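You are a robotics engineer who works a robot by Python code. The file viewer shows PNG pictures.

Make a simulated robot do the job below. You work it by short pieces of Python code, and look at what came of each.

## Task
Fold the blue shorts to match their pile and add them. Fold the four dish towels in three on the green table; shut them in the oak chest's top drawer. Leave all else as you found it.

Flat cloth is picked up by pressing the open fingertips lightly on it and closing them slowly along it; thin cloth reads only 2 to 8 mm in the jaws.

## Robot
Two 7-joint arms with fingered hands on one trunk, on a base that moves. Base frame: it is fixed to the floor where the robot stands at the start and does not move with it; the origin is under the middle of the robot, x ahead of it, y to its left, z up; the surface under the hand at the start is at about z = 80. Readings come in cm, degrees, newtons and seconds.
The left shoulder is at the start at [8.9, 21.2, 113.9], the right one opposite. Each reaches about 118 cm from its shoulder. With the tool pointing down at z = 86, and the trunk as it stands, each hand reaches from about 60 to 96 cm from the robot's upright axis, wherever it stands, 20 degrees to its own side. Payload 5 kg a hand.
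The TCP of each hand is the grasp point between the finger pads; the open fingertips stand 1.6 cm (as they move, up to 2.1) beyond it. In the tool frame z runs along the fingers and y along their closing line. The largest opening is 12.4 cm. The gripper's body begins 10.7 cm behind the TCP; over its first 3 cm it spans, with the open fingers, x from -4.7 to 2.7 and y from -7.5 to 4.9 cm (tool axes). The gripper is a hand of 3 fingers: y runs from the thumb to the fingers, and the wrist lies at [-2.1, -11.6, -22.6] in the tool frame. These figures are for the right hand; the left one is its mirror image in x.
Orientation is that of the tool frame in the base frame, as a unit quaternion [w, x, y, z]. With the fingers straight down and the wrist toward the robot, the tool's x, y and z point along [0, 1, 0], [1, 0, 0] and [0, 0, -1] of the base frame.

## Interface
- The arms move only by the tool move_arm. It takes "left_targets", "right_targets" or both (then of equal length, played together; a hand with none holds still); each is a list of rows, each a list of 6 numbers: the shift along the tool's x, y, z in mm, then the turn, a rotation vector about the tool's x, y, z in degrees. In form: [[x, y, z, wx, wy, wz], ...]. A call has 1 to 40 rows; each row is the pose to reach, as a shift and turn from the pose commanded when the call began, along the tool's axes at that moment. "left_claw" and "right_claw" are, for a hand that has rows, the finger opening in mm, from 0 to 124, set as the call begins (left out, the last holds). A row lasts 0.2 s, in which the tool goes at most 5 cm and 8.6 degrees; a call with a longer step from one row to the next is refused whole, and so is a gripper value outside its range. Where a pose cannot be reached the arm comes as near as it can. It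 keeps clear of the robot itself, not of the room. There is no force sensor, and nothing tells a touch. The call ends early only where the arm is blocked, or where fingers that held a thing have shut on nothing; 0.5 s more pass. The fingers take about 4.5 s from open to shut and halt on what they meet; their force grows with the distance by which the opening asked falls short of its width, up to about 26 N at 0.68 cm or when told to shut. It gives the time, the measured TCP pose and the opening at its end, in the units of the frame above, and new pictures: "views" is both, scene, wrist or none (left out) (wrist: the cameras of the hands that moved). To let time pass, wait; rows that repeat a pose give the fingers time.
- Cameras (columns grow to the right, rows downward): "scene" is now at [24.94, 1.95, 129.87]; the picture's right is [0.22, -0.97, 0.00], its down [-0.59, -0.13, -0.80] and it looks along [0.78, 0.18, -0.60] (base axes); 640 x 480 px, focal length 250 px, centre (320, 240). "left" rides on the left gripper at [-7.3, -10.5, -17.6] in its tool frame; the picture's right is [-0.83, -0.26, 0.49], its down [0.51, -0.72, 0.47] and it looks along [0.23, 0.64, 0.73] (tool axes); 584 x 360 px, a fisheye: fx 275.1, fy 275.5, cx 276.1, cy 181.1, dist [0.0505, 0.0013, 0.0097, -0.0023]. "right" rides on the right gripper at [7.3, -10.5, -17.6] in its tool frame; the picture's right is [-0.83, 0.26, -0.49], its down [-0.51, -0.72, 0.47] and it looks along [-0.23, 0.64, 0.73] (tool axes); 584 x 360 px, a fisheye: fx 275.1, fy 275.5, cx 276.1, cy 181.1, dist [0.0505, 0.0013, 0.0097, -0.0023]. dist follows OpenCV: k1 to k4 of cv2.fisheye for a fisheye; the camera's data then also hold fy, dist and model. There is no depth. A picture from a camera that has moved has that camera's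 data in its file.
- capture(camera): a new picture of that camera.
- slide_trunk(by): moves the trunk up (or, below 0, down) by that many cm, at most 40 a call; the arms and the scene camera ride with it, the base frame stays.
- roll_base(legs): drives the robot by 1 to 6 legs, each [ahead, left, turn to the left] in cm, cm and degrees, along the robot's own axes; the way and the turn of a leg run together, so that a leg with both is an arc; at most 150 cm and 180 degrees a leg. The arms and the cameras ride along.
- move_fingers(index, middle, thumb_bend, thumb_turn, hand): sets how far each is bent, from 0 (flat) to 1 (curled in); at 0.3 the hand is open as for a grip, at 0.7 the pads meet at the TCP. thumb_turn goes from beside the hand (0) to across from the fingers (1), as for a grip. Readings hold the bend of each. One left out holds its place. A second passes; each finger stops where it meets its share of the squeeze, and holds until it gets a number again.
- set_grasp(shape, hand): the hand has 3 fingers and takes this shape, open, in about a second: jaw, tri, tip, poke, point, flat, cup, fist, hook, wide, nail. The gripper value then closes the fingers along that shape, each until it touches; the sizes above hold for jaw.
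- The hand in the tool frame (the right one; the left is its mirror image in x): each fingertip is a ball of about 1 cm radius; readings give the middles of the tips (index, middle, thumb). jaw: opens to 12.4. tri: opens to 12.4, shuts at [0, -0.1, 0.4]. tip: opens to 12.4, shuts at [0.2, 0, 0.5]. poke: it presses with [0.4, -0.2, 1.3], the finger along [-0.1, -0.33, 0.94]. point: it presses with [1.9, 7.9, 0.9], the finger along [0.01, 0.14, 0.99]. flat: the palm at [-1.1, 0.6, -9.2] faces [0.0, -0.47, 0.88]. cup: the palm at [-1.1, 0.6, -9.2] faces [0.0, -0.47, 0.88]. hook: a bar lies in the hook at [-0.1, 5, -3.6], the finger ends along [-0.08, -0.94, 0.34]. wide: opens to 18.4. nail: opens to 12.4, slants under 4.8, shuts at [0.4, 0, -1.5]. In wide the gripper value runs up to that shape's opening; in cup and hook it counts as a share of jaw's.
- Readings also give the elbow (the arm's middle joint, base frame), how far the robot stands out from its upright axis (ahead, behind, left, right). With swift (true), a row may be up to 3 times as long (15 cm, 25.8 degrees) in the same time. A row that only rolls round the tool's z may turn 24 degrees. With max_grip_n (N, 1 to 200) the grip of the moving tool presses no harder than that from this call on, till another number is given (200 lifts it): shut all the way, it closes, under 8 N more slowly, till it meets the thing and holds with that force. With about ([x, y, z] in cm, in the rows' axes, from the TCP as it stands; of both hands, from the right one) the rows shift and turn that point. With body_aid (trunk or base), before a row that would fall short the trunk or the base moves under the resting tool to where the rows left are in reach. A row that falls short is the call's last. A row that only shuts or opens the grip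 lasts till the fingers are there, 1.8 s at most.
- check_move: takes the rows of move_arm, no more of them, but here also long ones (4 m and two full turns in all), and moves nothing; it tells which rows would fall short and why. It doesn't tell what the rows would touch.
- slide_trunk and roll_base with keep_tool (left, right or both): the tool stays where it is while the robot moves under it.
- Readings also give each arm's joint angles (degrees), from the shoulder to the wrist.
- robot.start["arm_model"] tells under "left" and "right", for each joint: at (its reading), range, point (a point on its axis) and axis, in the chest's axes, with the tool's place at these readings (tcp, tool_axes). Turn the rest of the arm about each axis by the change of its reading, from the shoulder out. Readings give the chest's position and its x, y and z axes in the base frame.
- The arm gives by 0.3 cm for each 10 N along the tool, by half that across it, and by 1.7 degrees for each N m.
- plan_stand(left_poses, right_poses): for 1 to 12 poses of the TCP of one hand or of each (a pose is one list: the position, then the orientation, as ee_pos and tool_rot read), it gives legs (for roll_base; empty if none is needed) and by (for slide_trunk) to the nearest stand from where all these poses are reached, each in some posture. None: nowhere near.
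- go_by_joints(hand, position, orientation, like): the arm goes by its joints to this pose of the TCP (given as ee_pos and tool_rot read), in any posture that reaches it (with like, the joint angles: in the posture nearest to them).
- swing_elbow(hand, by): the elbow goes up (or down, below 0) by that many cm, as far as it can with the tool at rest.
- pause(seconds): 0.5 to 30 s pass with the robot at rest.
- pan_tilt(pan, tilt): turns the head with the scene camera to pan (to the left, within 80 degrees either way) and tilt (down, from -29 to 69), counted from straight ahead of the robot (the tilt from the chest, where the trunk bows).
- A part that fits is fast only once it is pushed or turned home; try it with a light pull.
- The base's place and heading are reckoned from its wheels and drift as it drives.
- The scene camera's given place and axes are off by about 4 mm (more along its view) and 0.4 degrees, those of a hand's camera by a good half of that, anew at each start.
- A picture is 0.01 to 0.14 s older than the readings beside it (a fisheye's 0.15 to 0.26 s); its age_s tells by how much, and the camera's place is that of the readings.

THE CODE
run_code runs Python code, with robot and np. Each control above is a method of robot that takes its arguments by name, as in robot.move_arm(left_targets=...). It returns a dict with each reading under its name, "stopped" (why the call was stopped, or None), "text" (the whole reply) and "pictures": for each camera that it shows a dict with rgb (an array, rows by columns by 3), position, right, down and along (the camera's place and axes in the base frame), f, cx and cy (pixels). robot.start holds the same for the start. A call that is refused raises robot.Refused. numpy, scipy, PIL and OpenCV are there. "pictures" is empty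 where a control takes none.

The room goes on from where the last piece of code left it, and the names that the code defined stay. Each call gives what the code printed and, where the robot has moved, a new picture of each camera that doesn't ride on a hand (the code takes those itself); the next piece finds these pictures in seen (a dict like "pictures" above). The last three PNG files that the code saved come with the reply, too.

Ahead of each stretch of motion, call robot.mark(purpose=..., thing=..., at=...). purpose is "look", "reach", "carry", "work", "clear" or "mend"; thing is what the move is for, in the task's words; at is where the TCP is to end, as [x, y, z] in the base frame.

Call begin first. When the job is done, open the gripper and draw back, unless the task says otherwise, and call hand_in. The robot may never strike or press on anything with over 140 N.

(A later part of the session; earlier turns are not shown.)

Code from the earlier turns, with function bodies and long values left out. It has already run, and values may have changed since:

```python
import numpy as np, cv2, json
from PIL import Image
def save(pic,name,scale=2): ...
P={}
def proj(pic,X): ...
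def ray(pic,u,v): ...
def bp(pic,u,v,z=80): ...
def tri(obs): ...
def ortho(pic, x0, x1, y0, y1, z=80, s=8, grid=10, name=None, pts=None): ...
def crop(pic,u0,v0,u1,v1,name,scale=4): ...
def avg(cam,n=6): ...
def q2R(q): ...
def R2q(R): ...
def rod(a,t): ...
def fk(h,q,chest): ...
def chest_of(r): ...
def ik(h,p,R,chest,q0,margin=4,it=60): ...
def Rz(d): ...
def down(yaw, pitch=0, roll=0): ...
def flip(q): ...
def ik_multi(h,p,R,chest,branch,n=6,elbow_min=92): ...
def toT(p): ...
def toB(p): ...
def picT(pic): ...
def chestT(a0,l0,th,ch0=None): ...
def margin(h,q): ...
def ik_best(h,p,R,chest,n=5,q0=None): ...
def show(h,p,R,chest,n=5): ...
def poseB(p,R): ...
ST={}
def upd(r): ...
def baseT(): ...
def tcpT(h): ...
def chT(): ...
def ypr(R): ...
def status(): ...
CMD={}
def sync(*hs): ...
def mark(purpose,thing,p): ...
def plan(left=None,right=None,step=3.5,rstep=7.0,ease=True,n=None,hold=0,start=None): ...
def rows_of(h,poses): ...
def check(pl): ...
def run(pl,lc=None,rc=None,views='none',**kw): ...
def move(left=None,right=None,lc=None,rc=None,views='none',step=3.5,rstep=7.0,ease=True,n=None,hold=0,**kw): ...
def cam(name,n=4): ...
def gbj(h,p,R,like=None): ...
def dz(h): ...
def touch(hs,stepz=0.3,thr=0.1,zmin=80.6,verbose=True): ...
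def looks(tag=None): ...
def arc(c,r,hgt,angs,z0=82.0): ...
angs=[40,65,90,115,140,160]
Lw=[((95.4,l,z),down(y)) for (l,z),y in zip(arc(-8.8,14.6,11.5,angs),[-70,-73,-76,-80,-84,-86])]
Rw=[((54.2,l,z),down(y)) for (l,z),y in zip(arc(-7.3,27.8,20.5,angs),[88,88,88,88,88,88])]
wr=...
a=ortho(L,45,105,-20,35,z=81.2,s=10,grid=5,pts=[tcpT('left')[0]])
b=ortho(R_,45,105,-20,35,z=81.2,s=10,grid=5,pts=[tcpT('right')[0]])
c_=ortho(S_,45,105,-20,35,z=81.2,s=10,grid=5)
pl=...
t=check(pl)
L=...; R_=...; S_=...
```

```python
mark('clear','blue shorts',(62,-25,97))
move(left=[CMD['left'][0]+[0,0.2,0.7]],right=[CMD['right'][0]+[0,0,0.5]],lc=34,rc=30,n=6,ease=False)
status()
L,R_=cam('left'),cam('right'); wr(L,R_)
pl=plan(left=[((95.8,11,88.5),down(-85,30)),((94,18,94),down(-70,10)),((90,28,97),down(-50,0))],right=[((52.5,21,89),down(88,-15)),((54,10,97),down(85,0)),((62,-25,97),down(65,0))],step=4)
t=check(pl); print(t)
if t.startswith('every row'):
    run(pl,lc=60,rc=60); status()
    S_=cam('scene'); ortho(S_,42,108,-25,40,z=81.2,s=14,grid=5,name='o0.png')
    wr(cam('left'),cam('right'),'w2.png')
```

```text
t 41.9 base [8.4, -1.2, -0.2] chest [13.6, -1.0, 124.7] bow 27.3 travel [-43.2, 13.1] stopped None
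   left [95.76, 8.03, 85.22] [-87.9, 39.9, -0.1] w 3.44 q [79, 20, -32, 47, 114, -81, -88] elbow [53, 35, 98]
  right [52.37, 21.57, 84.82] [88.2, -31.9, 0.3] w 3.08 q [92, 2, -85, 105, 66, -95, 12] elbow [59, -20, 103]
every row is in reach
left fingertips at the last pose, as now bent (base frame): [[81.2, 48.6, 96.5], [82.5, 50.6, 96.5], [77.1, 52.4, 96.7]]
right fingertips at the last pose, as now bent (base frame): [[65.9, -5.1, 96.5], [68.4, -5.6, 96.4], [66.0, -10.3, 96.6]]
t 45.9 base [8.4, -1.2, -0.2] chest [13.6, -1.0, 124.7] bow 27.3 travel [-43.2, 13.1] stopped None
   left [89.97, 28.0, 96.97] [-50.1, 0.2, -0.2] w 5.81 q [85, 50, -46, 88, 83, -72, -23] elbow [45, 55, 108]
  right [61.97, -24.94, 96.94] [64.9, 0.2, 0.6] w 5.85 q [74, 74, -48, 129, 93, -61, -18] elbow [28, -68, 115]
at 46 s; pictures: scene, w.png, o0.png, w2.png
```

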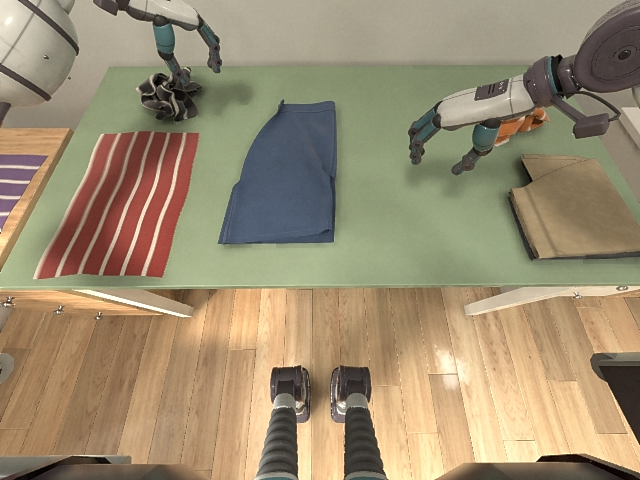

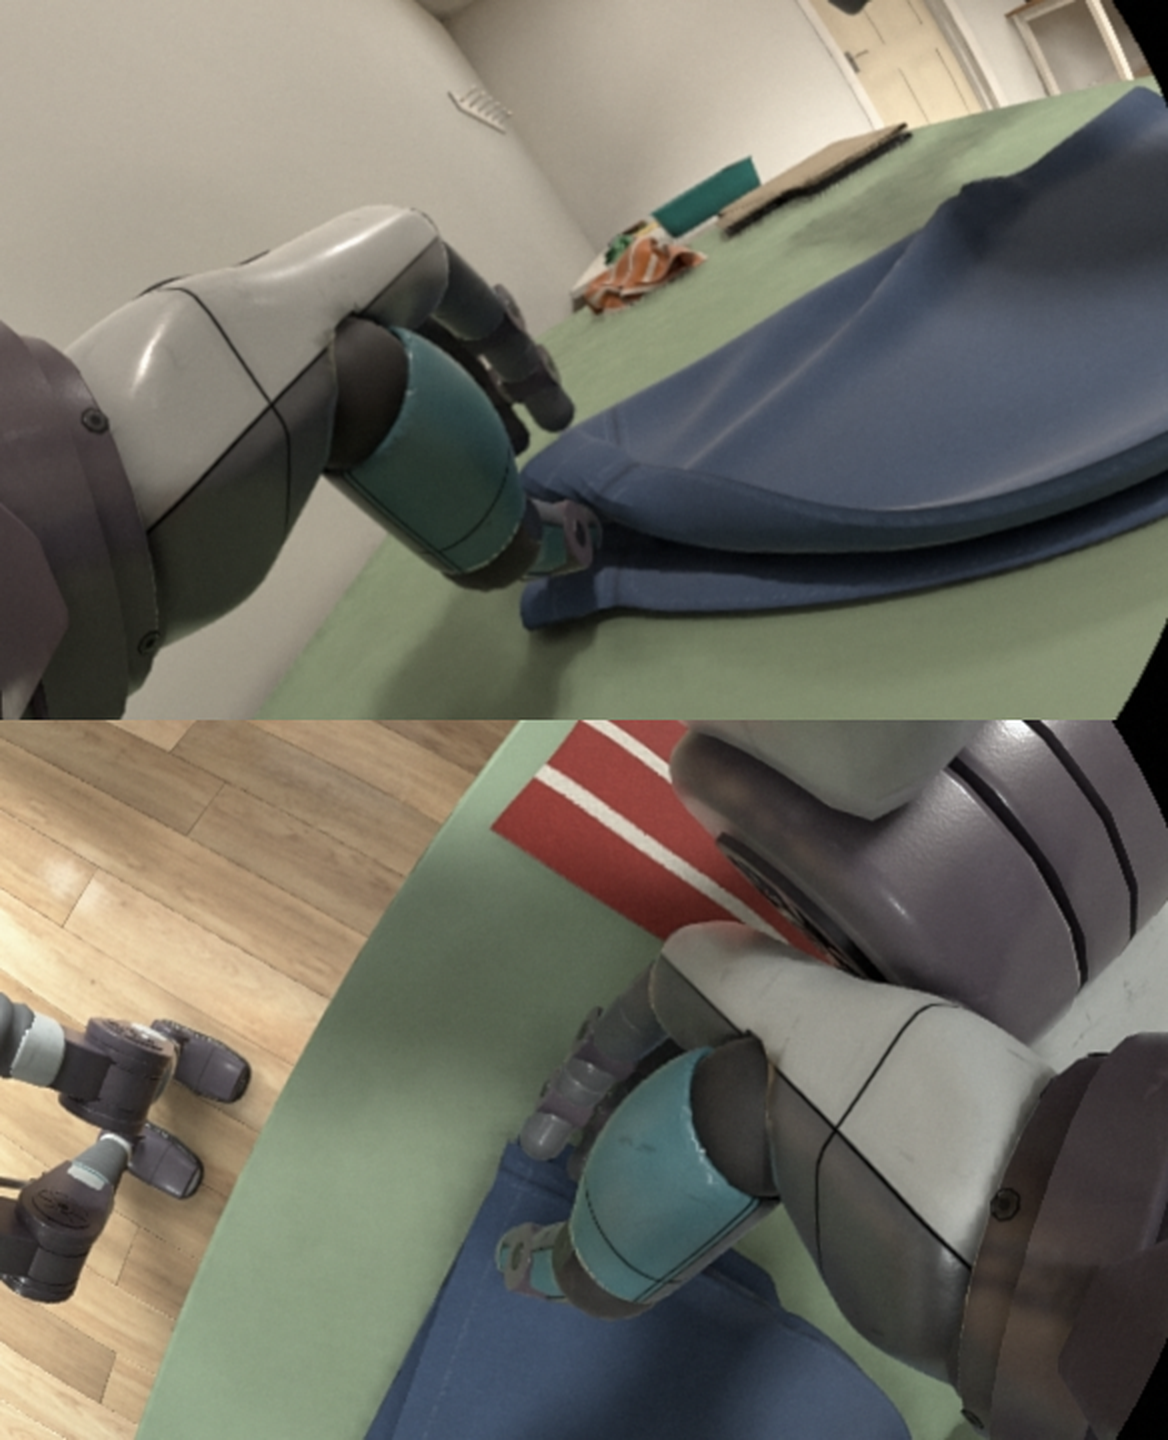

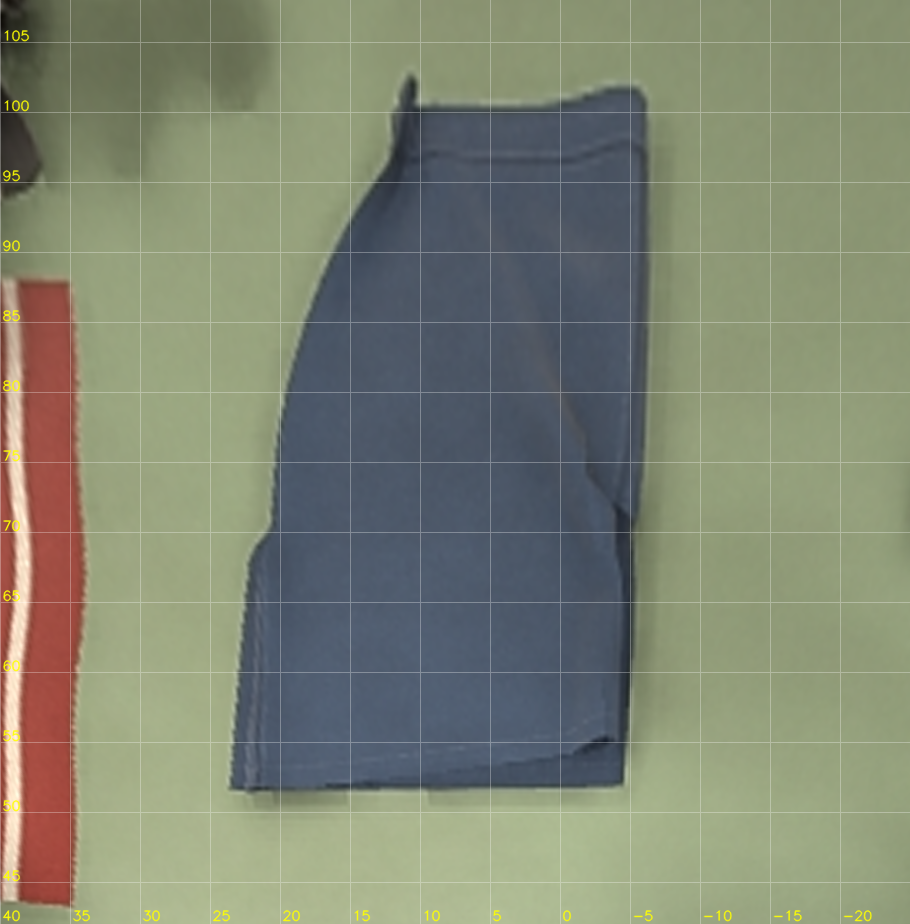

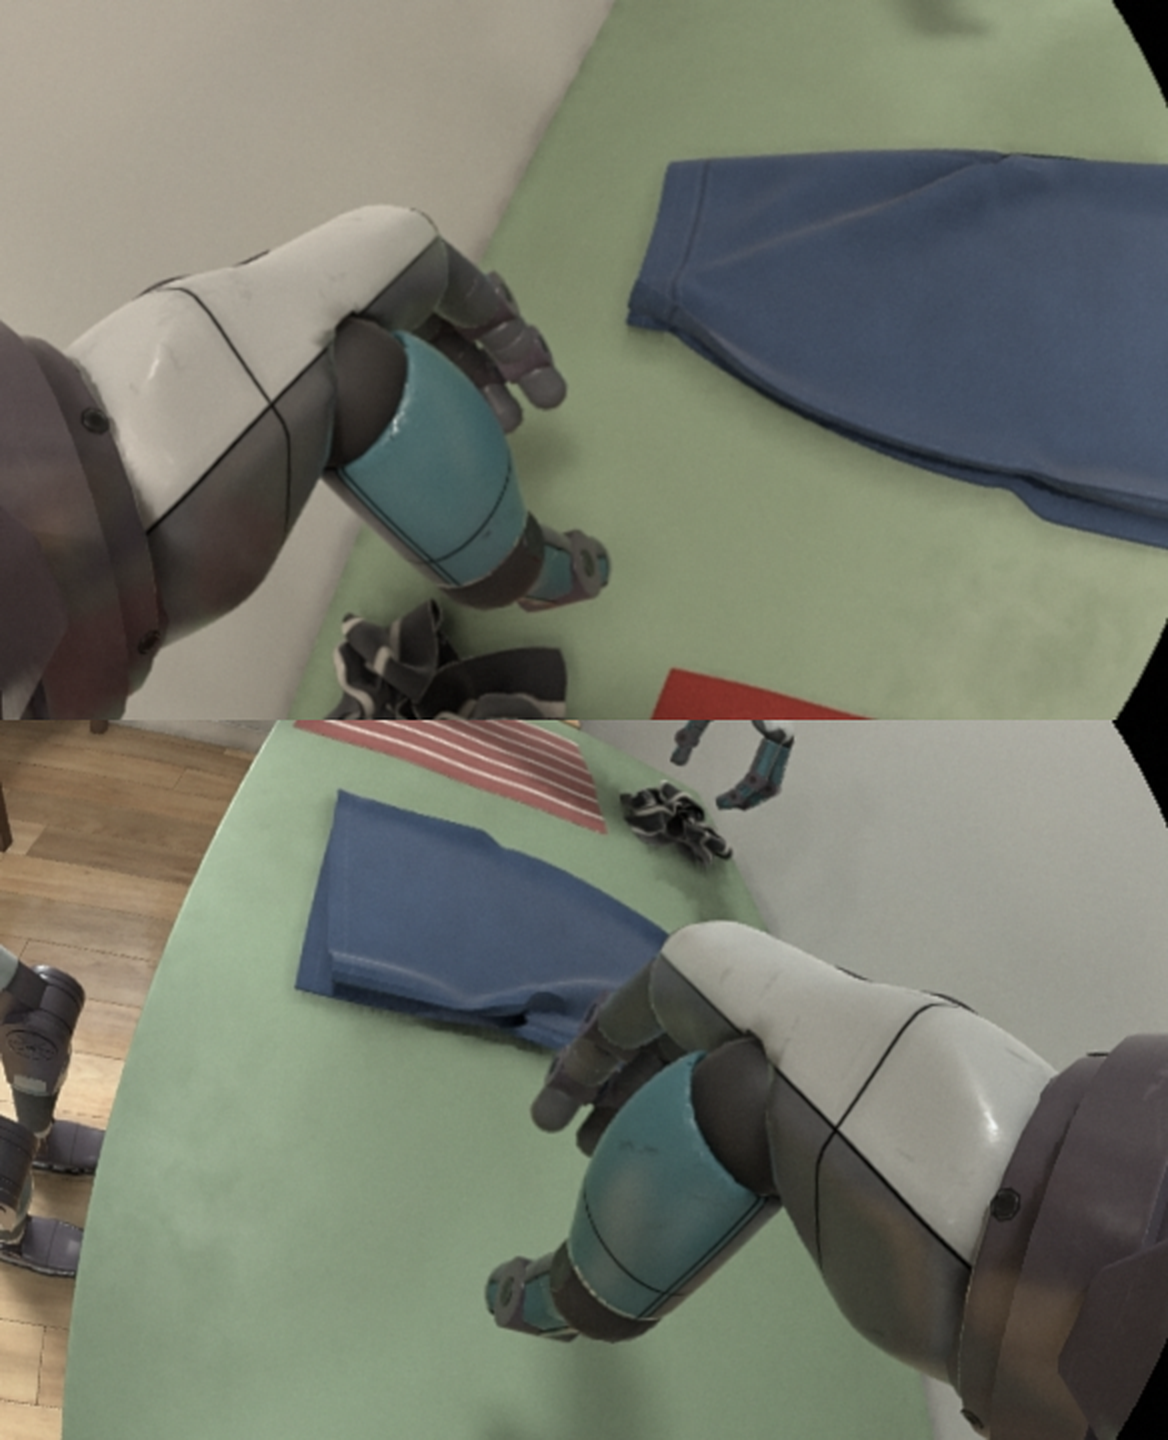

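```python
P['f1S']=S_; P['f1L']=cam('left'); P['f1R']=cam('right')
def own_chest():
    a0,l0,th=baseT(); c=chT(); return (Rz(-th)@(c[0]-[a0,l0,0]),Rz(-th)@c[1])
CH1=own_chest()
for base in [(8.4,-1.2,0),(2,-8,0),(0,-14,0),(2,-18,0)]:
    c=chestT(*base,CH1); print(base)
    for h in ('right','left'):
      for p,pt in [((97,4,82),0),((78,4,99),10),((55,4,85),0),((55,4,85),20),((55,4,85),35)]: print('  ',pt,show(h,p,down(0,pt),c,4))
print('waist centre',tri([(P['f1S'],335,101),(P['f1L'],668/2,164/2)]))
print('waist outer',tri([(P['f1S'],283,99.5),(P['f1L'],632/2,292/2)]))
a=ortho(P['f1L'],60,108,-15,30,z=82,s=14,grid=5); b=ortho(P['f1S'],60,108,-15,30,z=82,s=14,grid=5)
Image.fromarray(np.hstack([a,b])).save('o0.png')
```

```text
(8.4, -1.2, 0)
   0 right (97, 4, 82): q [100, 18, -87, 77, 41, -67, 68] m 41 elbow [60, -34, 110]
   10 right (78, 4, 99): q [104, 29, -82, 119, 34, -94, 84] m 21 elbow [58, -42, 114]
   0 right (55, 4, 85): q [110, 23, -111, 137, 36, -97, 118] m 7 elbow [60, -38, 117]
   20 right (55, 4, 85): q [45, 21, -67, 140, -29, -103, 59] m 4 elbow [31, -36, 81]
   35 right (55, 4, 85): q [63, 27, -93, 138, -39, -108, 79] m 6 elbow [41, -41, 88]
   0 left (97, 4, 82): q [79, 21, -52, 82, 25, -76, 45] m 39 elbow [52, 35, 97]
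   10 left (78, 4, 99): q [77, 31, -50, 124, 22, -100, 58] m 15 elbow [49, 43, 98]
   0 left (55, 4, 85): none
   20 left (55, 4, 85): none
   35 left (55, 4, 85): none
(2, -8, 0)
   0 right (97, 4, 82): q [99, 5, -80, 56, 39, -64, 58] m 28 elbow [55, -30, 109]
   10 right (78, 4, 99): q [122, 19, -101, 104, 44, -79, 94] m 36 elbow [55, -41, 127]
   0 right (55, 4, 85): q [105, 18, -102, 125, 37, -96, 109] m 19 elbow [54, -41, 113]
   20 right (55, 4, 85): q [44, 9, -60, 128, -30, -98, 51] m 16 elbow [24, -34, 79]
   35 right (55, 4, 85): q [74, 19, -95, 127, -28, -109, 86] m 6 elbow [43, -41, 92]
   0 left (97, 4, 82): q [80, 20, -45, 71, 27, -70, 34] m 43 elbow [47, 27, 98]
   10 left (78, 4, 99): q [69, 28, -34, 117, 20, -96, 41] m 19 elbow [40, 34, 93]
   0 left (55, 4, 85): q [47, 38, -39, 139, 16, -100, 54] m 5 elbow [25, 41, 88]
   20 left (55, 4, 85): none
   35 left (55, 4, 85): none
(0, -14, 0)
   0 right (97, 4, 82): q [99, -6, -78, 41, 38, -61, 54] m 17 elbow [52, -27, 110]
   10 right (78, 4, 99): q [117, 12, -95, 96, 42, -82, 89] m 33 elbow [54, -41, 123]
   0 right (55, 4, 85): q [95, 12, -92, 117, 31, -102, 99] m 13 elbow [51, -42, 106]
   20 right (55, 4, 85): q [118, 1, -120, 121, 28, -100, 130] m 15 elbow [55, -33, 123]
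   35 right (55, 4, 85): q [76, 12, -94, 120, -26, -108, 86] m 7 elbow [42, -41, 92]
   0 left (97, 4, 82): q [77, 18, -33, 67, 23, -70, 22] m 41 elbow [44, 20, 96]
   10 left (78, 4, 99): q [76, 41, -42, 114, 30, -86, 47] m 29 elbow [37, 37, 101]
   0 left (55, 4, 85): q [47, 48, -37, 138, 23, -92, 55] m 6 elbow [21, 42, 93]
   20 left (55, 4, 85): none
   35 left (55, 4, 85): q [8, 20, -12, 142, -16, -51, 30] m 2 elbow [-5, 23, 80]
(2, -18, 0)
   0 right (97, 4, 82): q [104, -8, -91, 40, 48, -59, 61] m 15 elbow [54, -29, 113]
   10 right (78, 4, 99): q [117, 8, -96, 95, 42, -84, 92] m 31 elbow [57, -42, 123]
   0 right (55, 4, 85): q [108, 5, -104, 115, 42, -95, 113] m 20 elbow [56, -40, 116]
   20 right (55, 4, 85): q [101, 3, -107, 118, 16, -109, 113] m 6 elbow [55, -38, 109]
   35 right (55, 4, 85): q [126, -18, -133, 117, 33, -107, 150] m 5 elbow [53, -21, 128]
   0 left (97, 4, 82): q [83, 31, -53, 71, 38, -64, 33] m 51 elbow [46, 25, 102]
   10 left (78, 4, 99): q [66, 39, -29, 117, 29, -89, 38] m 26 elbow [35, 32, 96]
   0 left (55, 4, 85): q [32, 40, -17, 140, 21, -94, 40] m 4 elbow [15, 33, 87]
   20 left (55, 4, 85): none
   35 left (55, 4, 85): none
waist centre (array([99.60070848, -5.92374333, 82.27418835]), [[-0.6, 1.6], [-1.7, -1.8]])
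waist outer (array([97.78790186, 10.17328298, 84.18629597]), [[-0.6, 1.6], [-2.1, -2.4]])
at 46 s; pictures: o0.png
```

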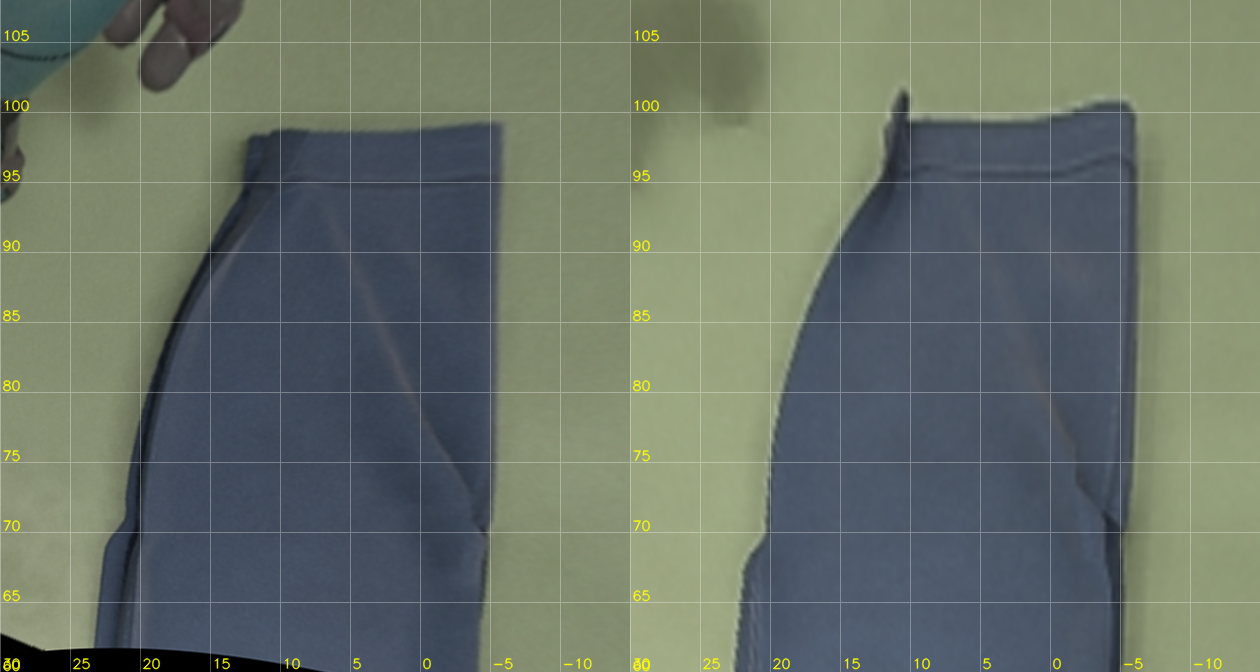

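```python
def drive(a,l,th,**kw):
    a0,l0,t0=baseT(); d=Rz(-t0)@np.array([a-a0,l-l0,0]); dt=th-t0
    if kw.pop('arc',True) and abs(dt)>1e-3:
        pass
    r=upd(robot.roll_base(legs=[[float(d[0]),float(d[1]),float(dt)]],**kw)); sync(); return r
mark('reach','blue shorts',(97,4.5,81.6))
drive(2,-8,0); status()
pl=plan(right=[((80,-12,96),down(25)),((95,3,90),down(3,-3)),((97,4.5,85.5),down(0,-4))],step=4.5)
t=check(pl); print(t)
run(pl,rc=70); status()
R_=cam('right'); S_=cam('scene'); save(R_,'r.png')
a=ortho(R_,70,110,-15,25,z=81.6,s=14,grid=5,pts=[tcpT('right')[0]]); b=ortho(S_,70,110,-15,25,z=81.6,s=14,grid=5)
Image.fromarray(np.hstack([a,b])).save('o0.png')
```

```text
t 47.6 base [1.6, -8.0, -0.2] chest [7.2, -7.9, 124.7] bow 27.3 travel [-43.2, 13.1] stopped None
   left [83.58, 21.33, 97.07] [-50.0, 0.1, -0.1] w 5.81 q [85, 50, -46, 88, 83, -72, -23] elbow [38, 48, 108]
  right [55.67, -31.66, 96.99] [65.1, 0.1, 0.5] w 5.85 q [74, 74, -48, 129, 93, -61, -17] elbow [22, -74, 115]
every row is in reach
right fingertips at the last pose, as now bent (base frame): [[95.9, 31.9, 84.7], [96.5, 29.5, 84.7], [88.4, 28.9, 85.4]]
t 51.3 base [1.6, -8.1, -0.2] chest [7.2, -7.7, 124.7] bow 27.3 travel [-43.2, 13.1] stopped None
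   left [83.6, 21.42, 96.98] [-50.0, 0.1, -0.2] w 5.81 q [85, 50, -46, 88, 82, -72, -23] elbow [38, 48, 108]
  right [97.04, 4.63, 85.46] [0.1, -4.0, -0.0] w 6.77 q [95, 1, -64, 53, 33, -72, 48] elbow [54, -27, 107]
at 51 s; pictures: scene, r.png, o0.png
```

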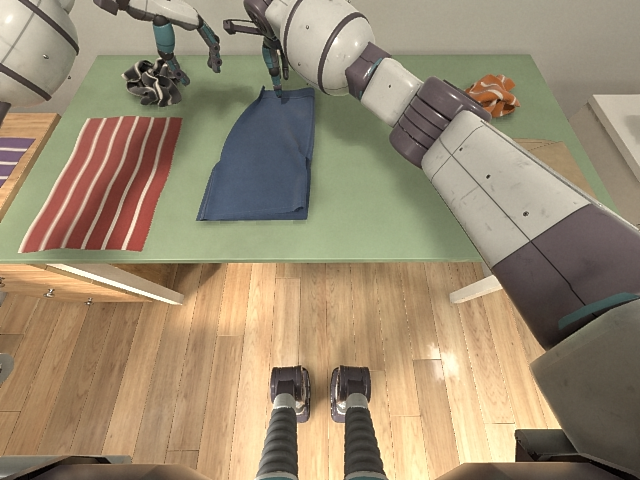

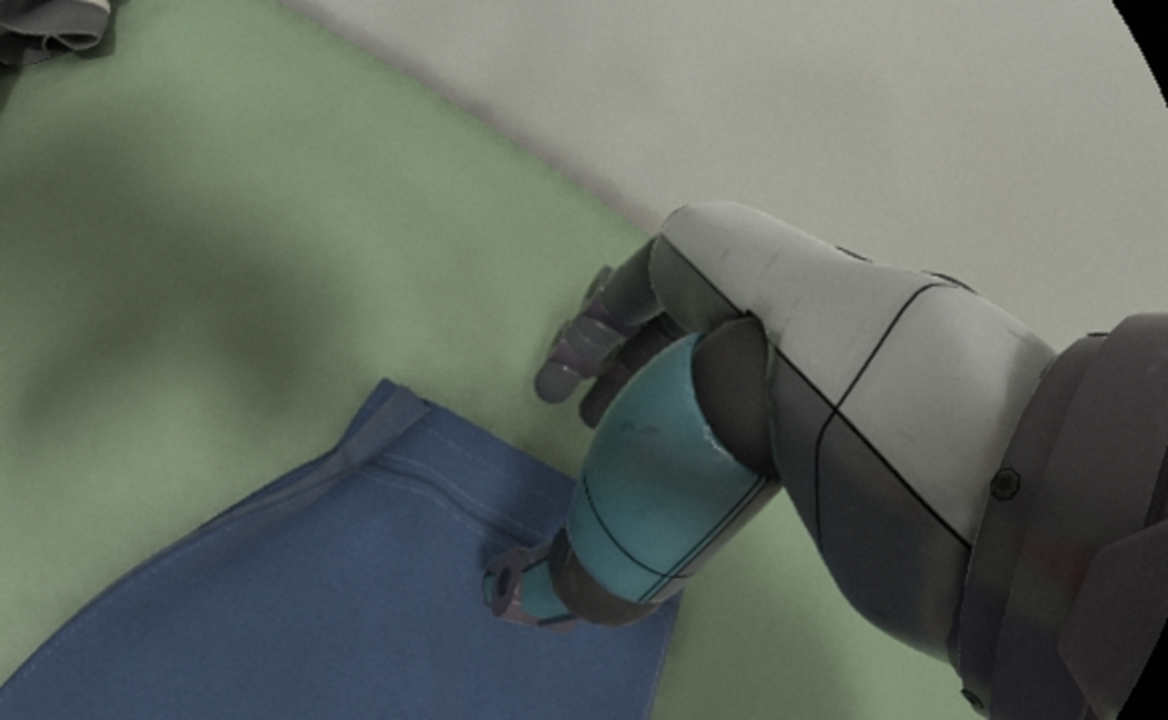

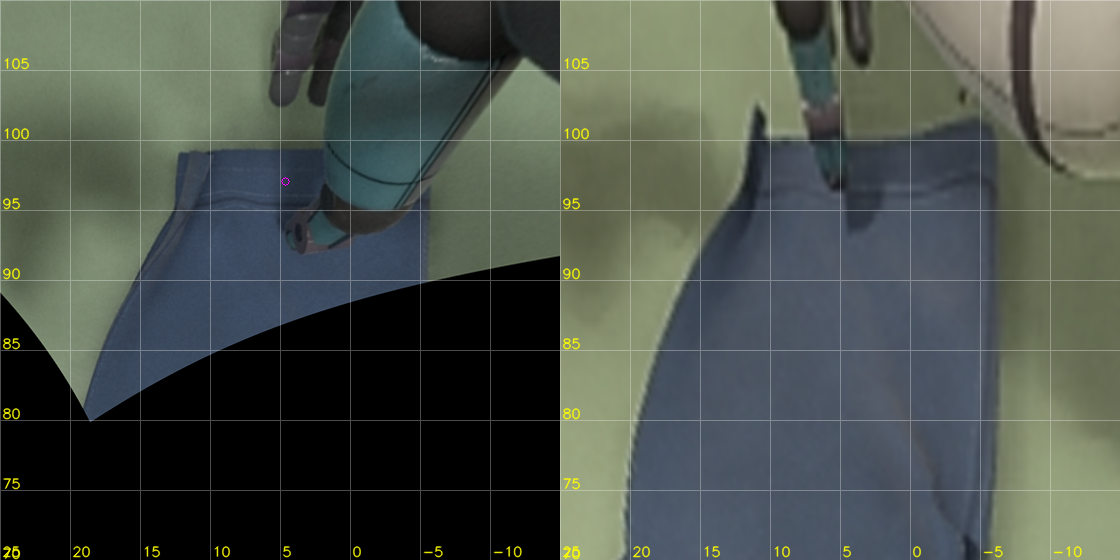

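```python
move(right=[((96.8,4.6,81.75),down(0,-3))],step=1.5); status(); print(ST['right_fingertips'])
if dz('right')<0.15: touch(['right'],stepz=0.3,thr=0.2)
mark('work','blue shorts',(55,4.6,85))
move(right=[CMD['right'][0]],rc=0,n=1); status(); print(ST['right_fingertips'])
R0_=cam('right')
move(right=[((96.6,4.6,84),down(0,-2)),((94.5,4.6,88.5),down(0,0))],step=1.5); status(); print(ST['right_fingertips'])
L,R_,S_=cam('left'),cam('right'),cam('scene')
wr(L,R_); save(S_,'s.png'); save(R0_,'r.png',1.5)
```

```text
dev right [0.08 0.09 0.28]
t 52.7 base [1.6, -8.1, -0.2] chest [7.2, -7.8, 124.7] bow 27.2 travel [-43.2, 13.1] stopped None
   left [83.54, 21.38, 96.99] [-50.0, 0.1, -0.1] w 5.81 q [85, 50, -46, 88, 83, -72, -23] elbow [38, 48, 108]
  right [96.88, 4.69, 82.03] [-0.0, -2.5, 0.3] w 6.84 q [93, 1, -66, 53, 31, -68, 50] elbow [53, -27, 105]
[[0.84, 4.39, 0.52], [-1.61, 4.41, 0.51], [-0.04, -4.59, 0.27]]
  dev right [-0.06  0.14  0.29]
t 56.8 base [1.6, -8.1, -0.2] chest [7.2, -7.8, 124.7] bow 27.2 travel [-43.2, 13.1] stopped None
   left [83.54, 21.4, 97.03] [-50.0, 0.2, -0.1] w 5.81 q [85, 50, -46, 88, 83, -72, -23] elbow [38, 48, 108]
  right [96.74, 4.74, 82.04] [0.1, -3.3, 0.1] w 0.0 q [93, 1, -66, 52, 32, -69, 49] elbow [53, -27, 106]
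[[0.78, -0.08, 0.28], [-1.47, -0.07, 0.25], [-0.01, -2.52, 0.37]]
t 58.5 base [1.6, -8.1, -0.2] chest [7.2, -7.8, 124.7] bow 27.3 travel [-43.2, 13.1] stopped None
   left [83.61, 21.39, 96.99] [-50.0, 0.1, -0.2] w 5.81 q [85, 50, -46, 88, 83, -72, -23] elbow [38, 48, 108]
  right [94.52, 4.59, 88.42] [-0.0, -0.1, 0.1] w 0.0 q [94, 5, -65, 65, 30, -76, 53] elbow [53, -30, 106]
[[0.77, -0.04, 0.42], [-1.47, -0.07, 0.25], [0.07, -2.29, 0.41]]
at 59 s; pictures: scene, w.png, s.png, r.png
```

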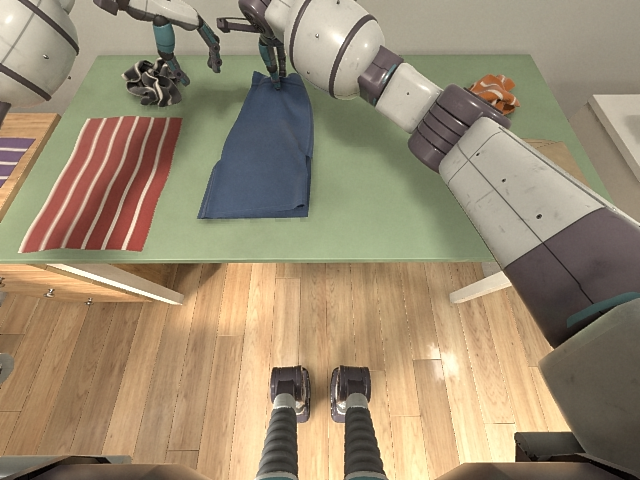

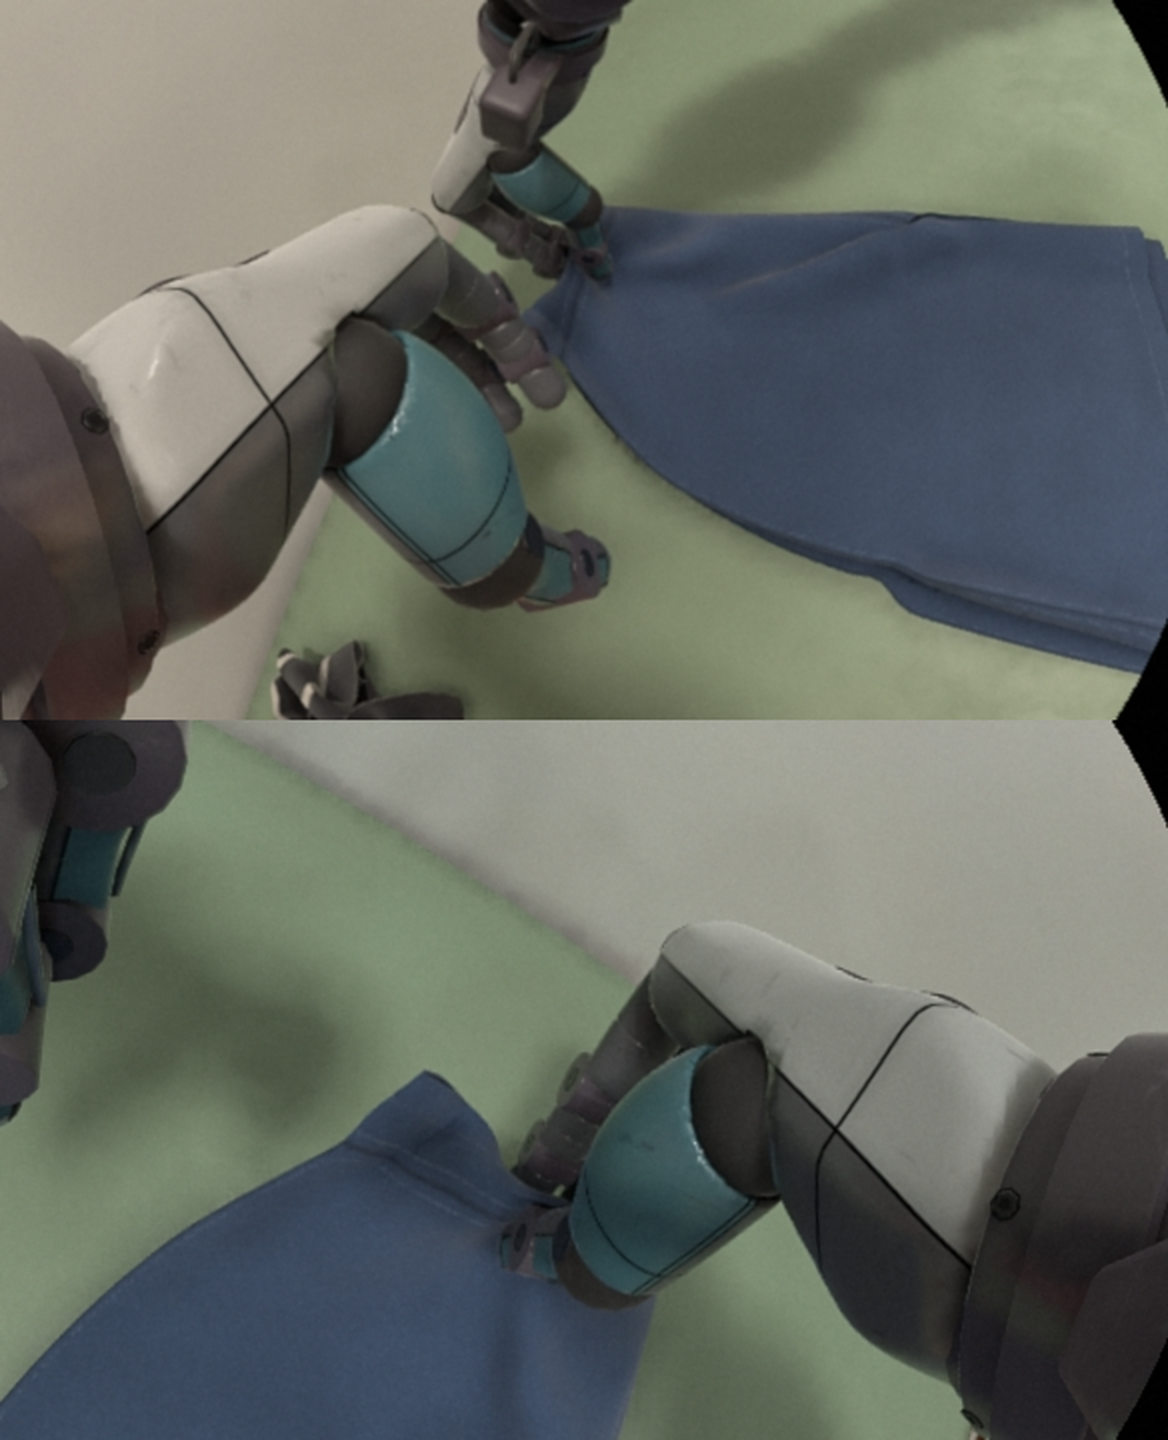

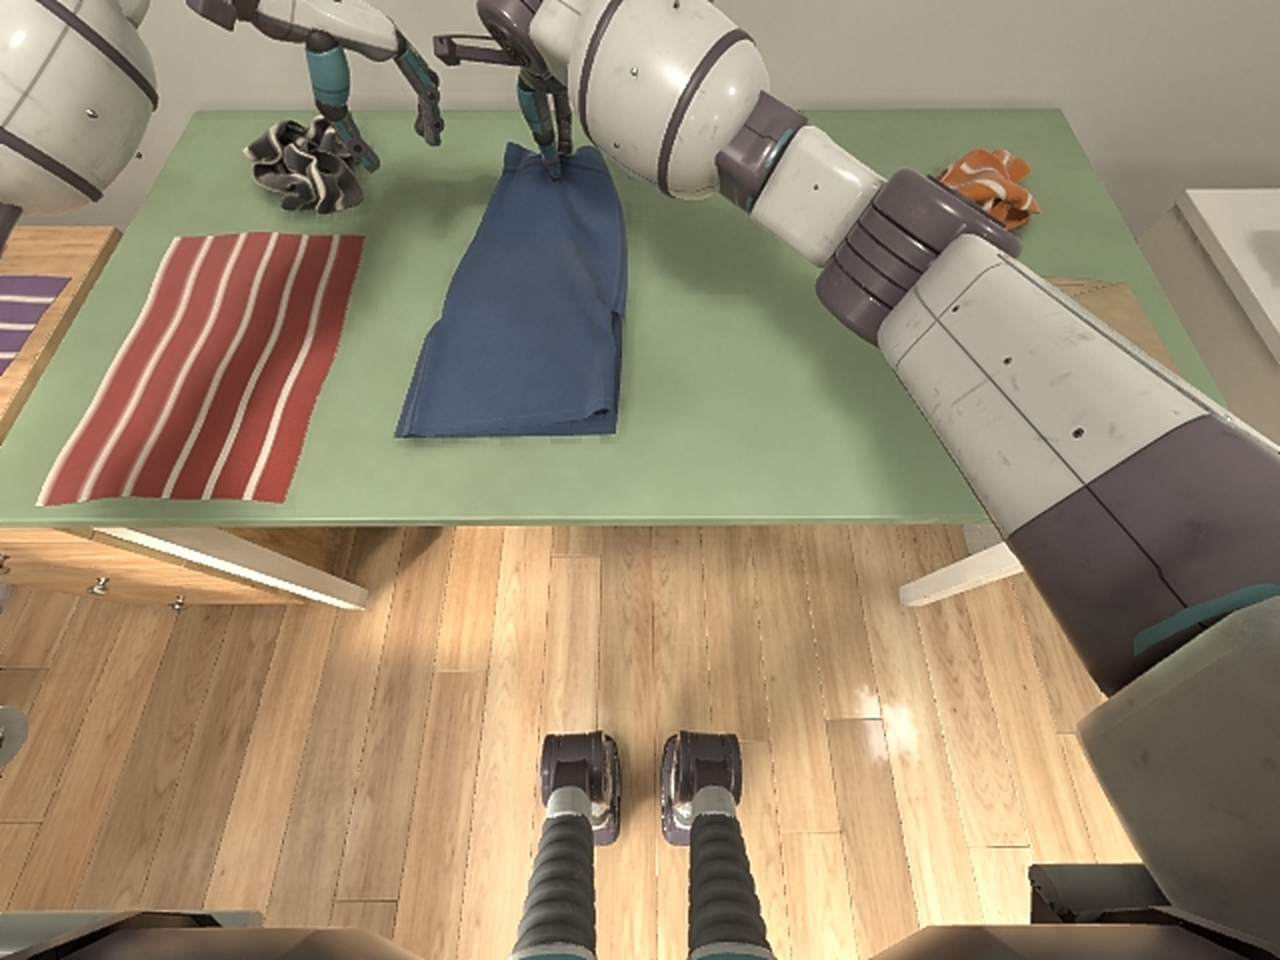

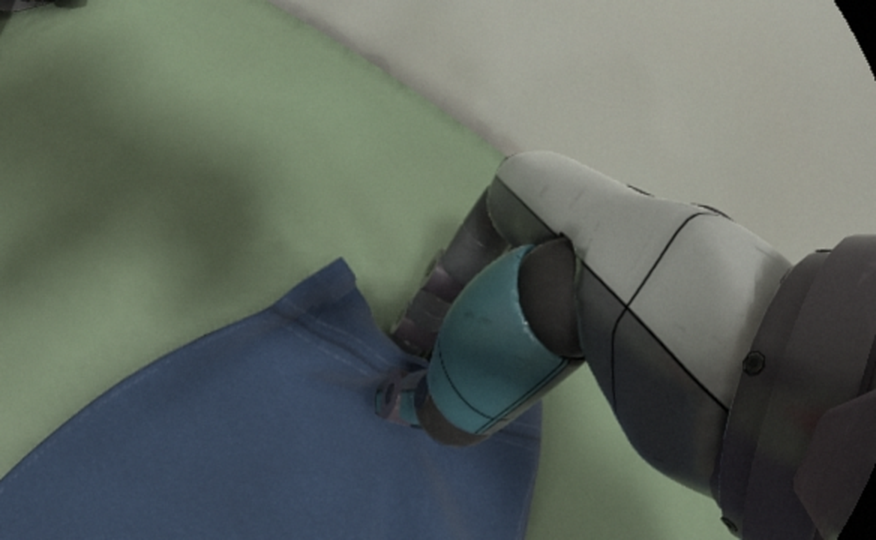

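```python
upd(robot.capture(camera='scene')) if False else None
status()
pp={'s0':picT(P['s0']),'sR':picT(P['sR']),'sD':picT(P['sD']),'s1':P['s1'],'f1':P['f1S']}
ims=[ortho(pp[k],42,84,-88,-44,z=82.3,s=13,grid=5) for k in ('s0','sR','sD','s1')]
Image.fromarray(np.vstack([np.hstack(ims[:2]),np.hstack(ims[2:])])).save('o0.png')
crop(P['sD'],430,55,600,185,'c0.png',8)
crop(P['s1'],495,140,640,275,'c1.png',8)
```

```text
t 58.5 base [1.6, -8.1, -0.2] chest [7.2, -7.8, 124.7] bow 27.3 travel [-43.2, 13.1] stopped None
   left [83.61, 21.39, 96.99] [-50.0, 0.1, -0.2] w 5.81 q [85, 50, -46, 88, 83, -72, -23] elbow [38, 48, 108]
  right [94.52, 4.59, 88.42] [-0.0, -0.1, 0.1] w 0.0 q [94, 5, -65, 65, 30, -76, 53] elbow [53, -30, 106]
at 59 s; pictures: o0.png, c0.png, c1.png
```

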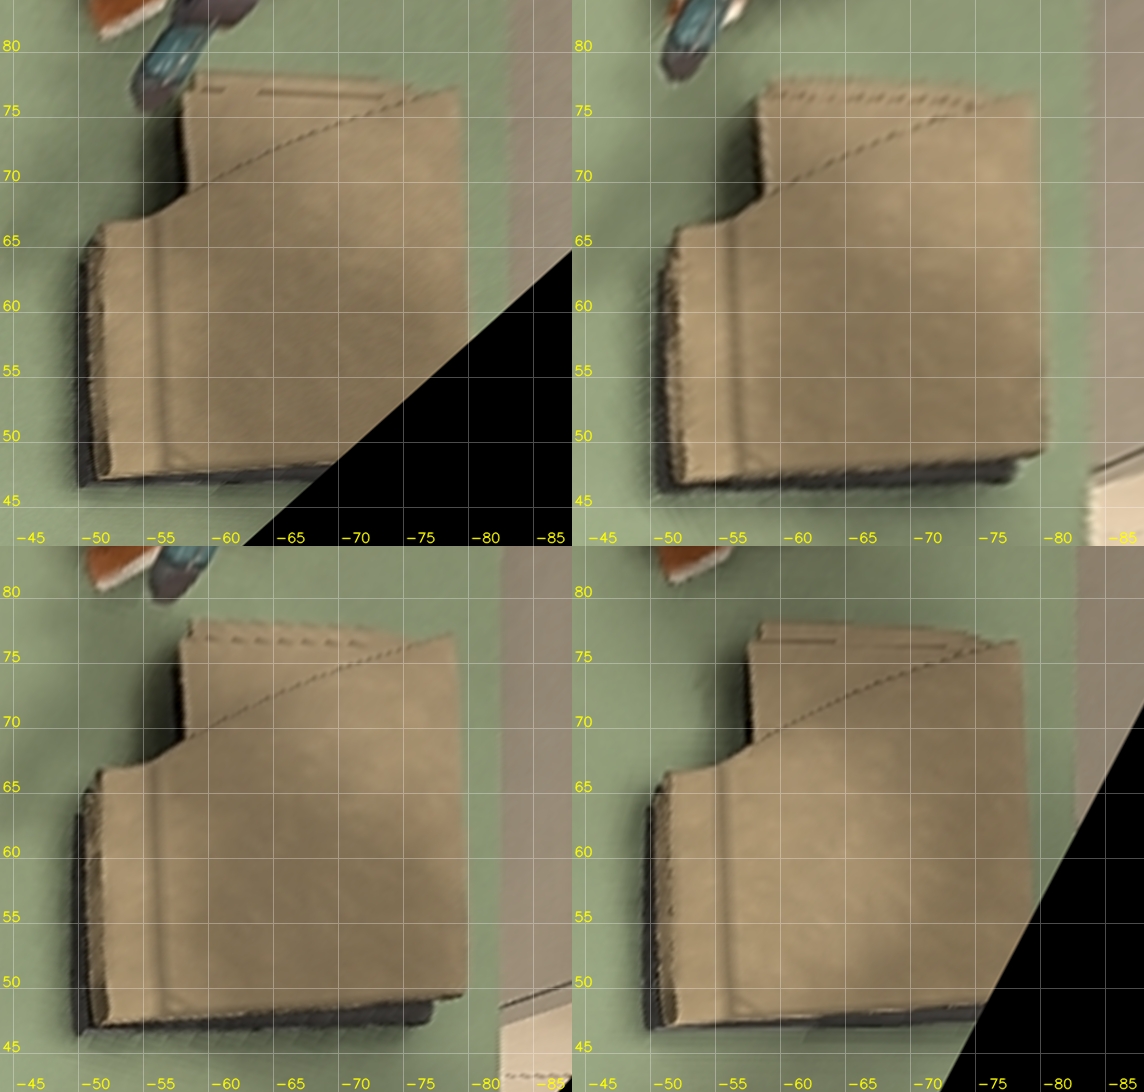

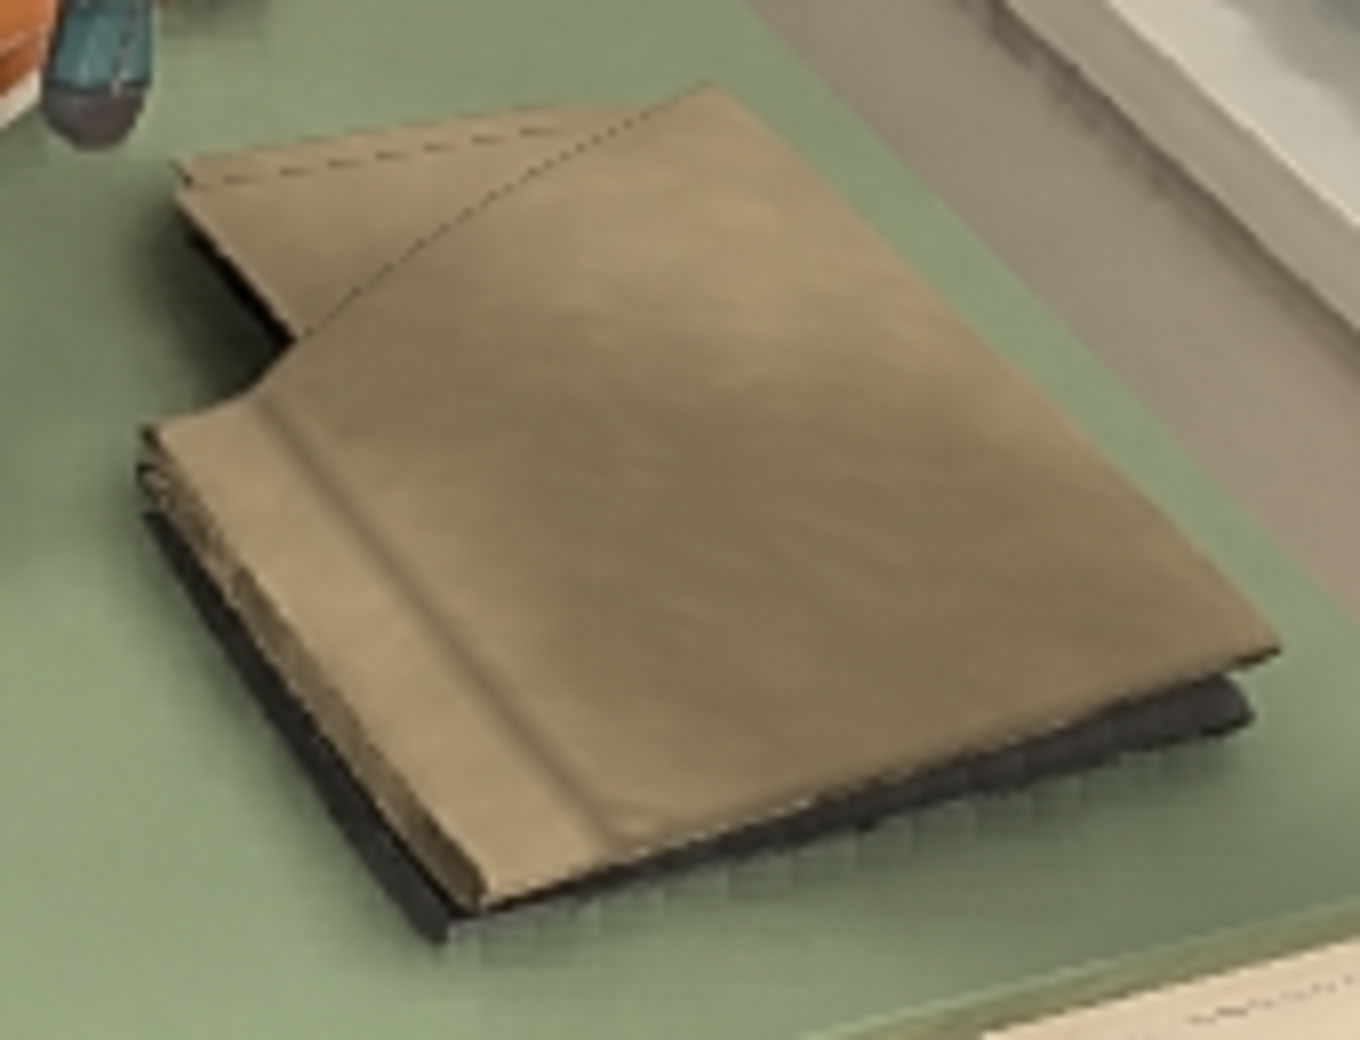

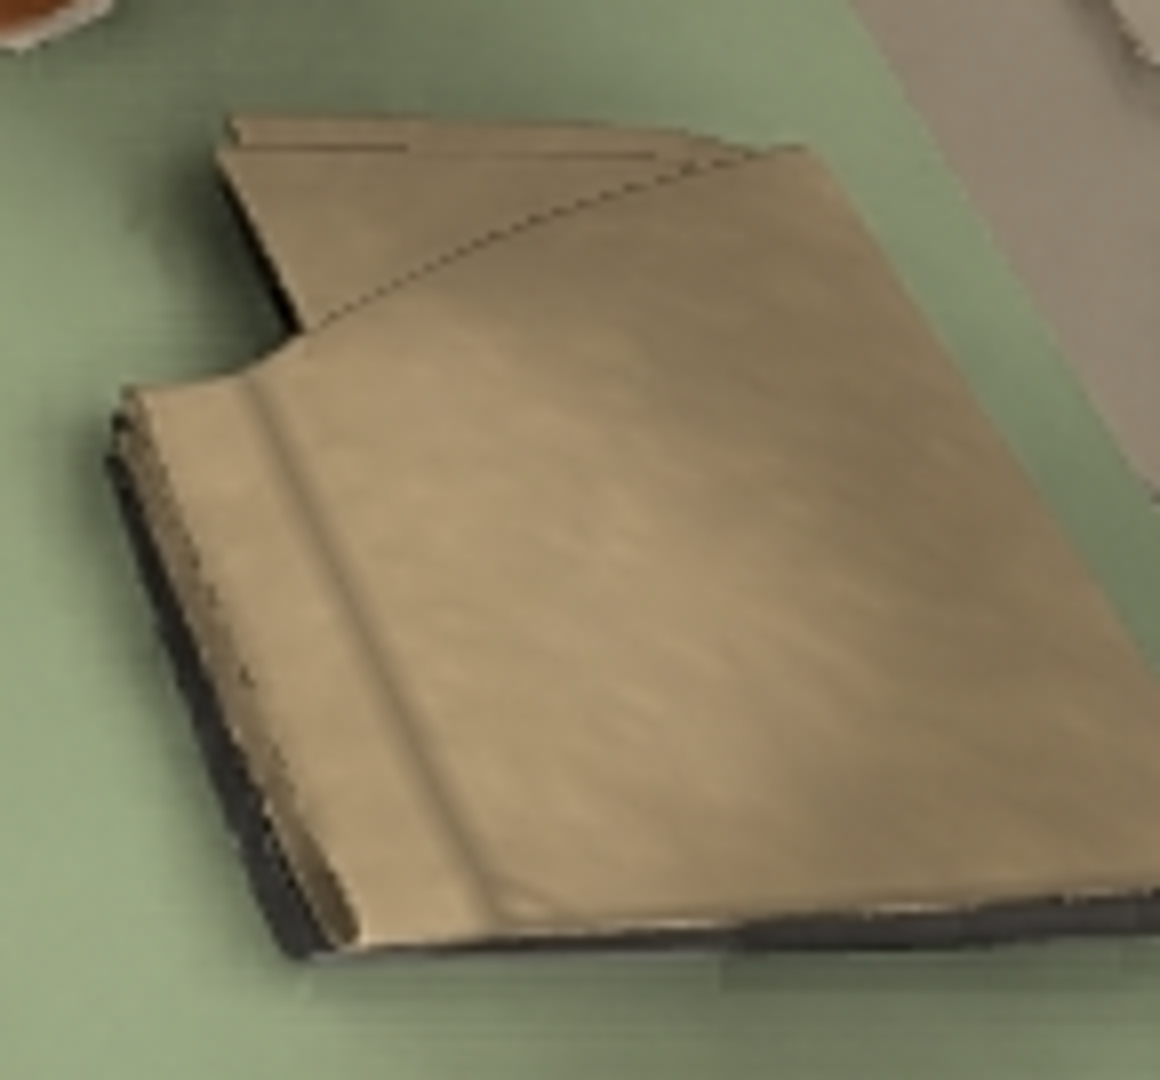

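```python
import datetime
def now(): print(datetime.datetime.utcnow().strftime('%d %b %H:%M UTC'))
now()
mark('work','blue shorts',(54,4.6,85))
Rw=[((a,4.6,z),down(0,p)) for a,z,p in [(90,93.5,0),(83,97.5,0),(75,98.5,2),(67,96.5,5),(60,92.5,8),(55.5,88,12)]]
Lw=[((83.6-0.3*i,21.4+min(i,3)*4,97-0.3*i),down(-50+4*i)) for i in range(1,7)]
pl=plan(left=Lw,right=Rw,step=3)
t=check(pl); print(t)
if t.startswith('every row'):
    run(pl); status()
    L,R_,S_=cam('left'),cam('right'),cam('scene')
    wr(L,R_); ortho(S_,42,108,-25,40,z=81.2,s=14,grid=5,name='o0.png')
```

```text
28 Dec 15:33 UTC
every row is in reach
left fingertips at the last pose, as now bent (base frame): [[73.8, 52.4, 94.6], [74.3, 54.7, 94.6], [66.1, 54.6, 94.7]]
right fingertips at the last pose, as now bent (base frame): [[52.2, 19.9, 87.6], [52.7, 17.7, 87.7], [50.2, 18.7, 87.1]]
t 62.7 base [1.6, -8.1, -0.2] chest [7.3, -7.7, 124.8] bow 27.2 travel [-43.2, 13.1] stopped None
   left [81.9, 33.48, 95.11] [-26.2, 0.1, -0.1] w 5.81 q [78, 60, -42, 92, 74, -65, -4] elbow [31, 54, 110]
  right [55.52, 4.62, 87.99] [0.1, 11.9, -0.0] w 0.0 q [80, 17, -82, 128, 7, -112, 85] elbow [47, -40, 96]
at 63 s; pictures: scene, w.png, o0.png
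```

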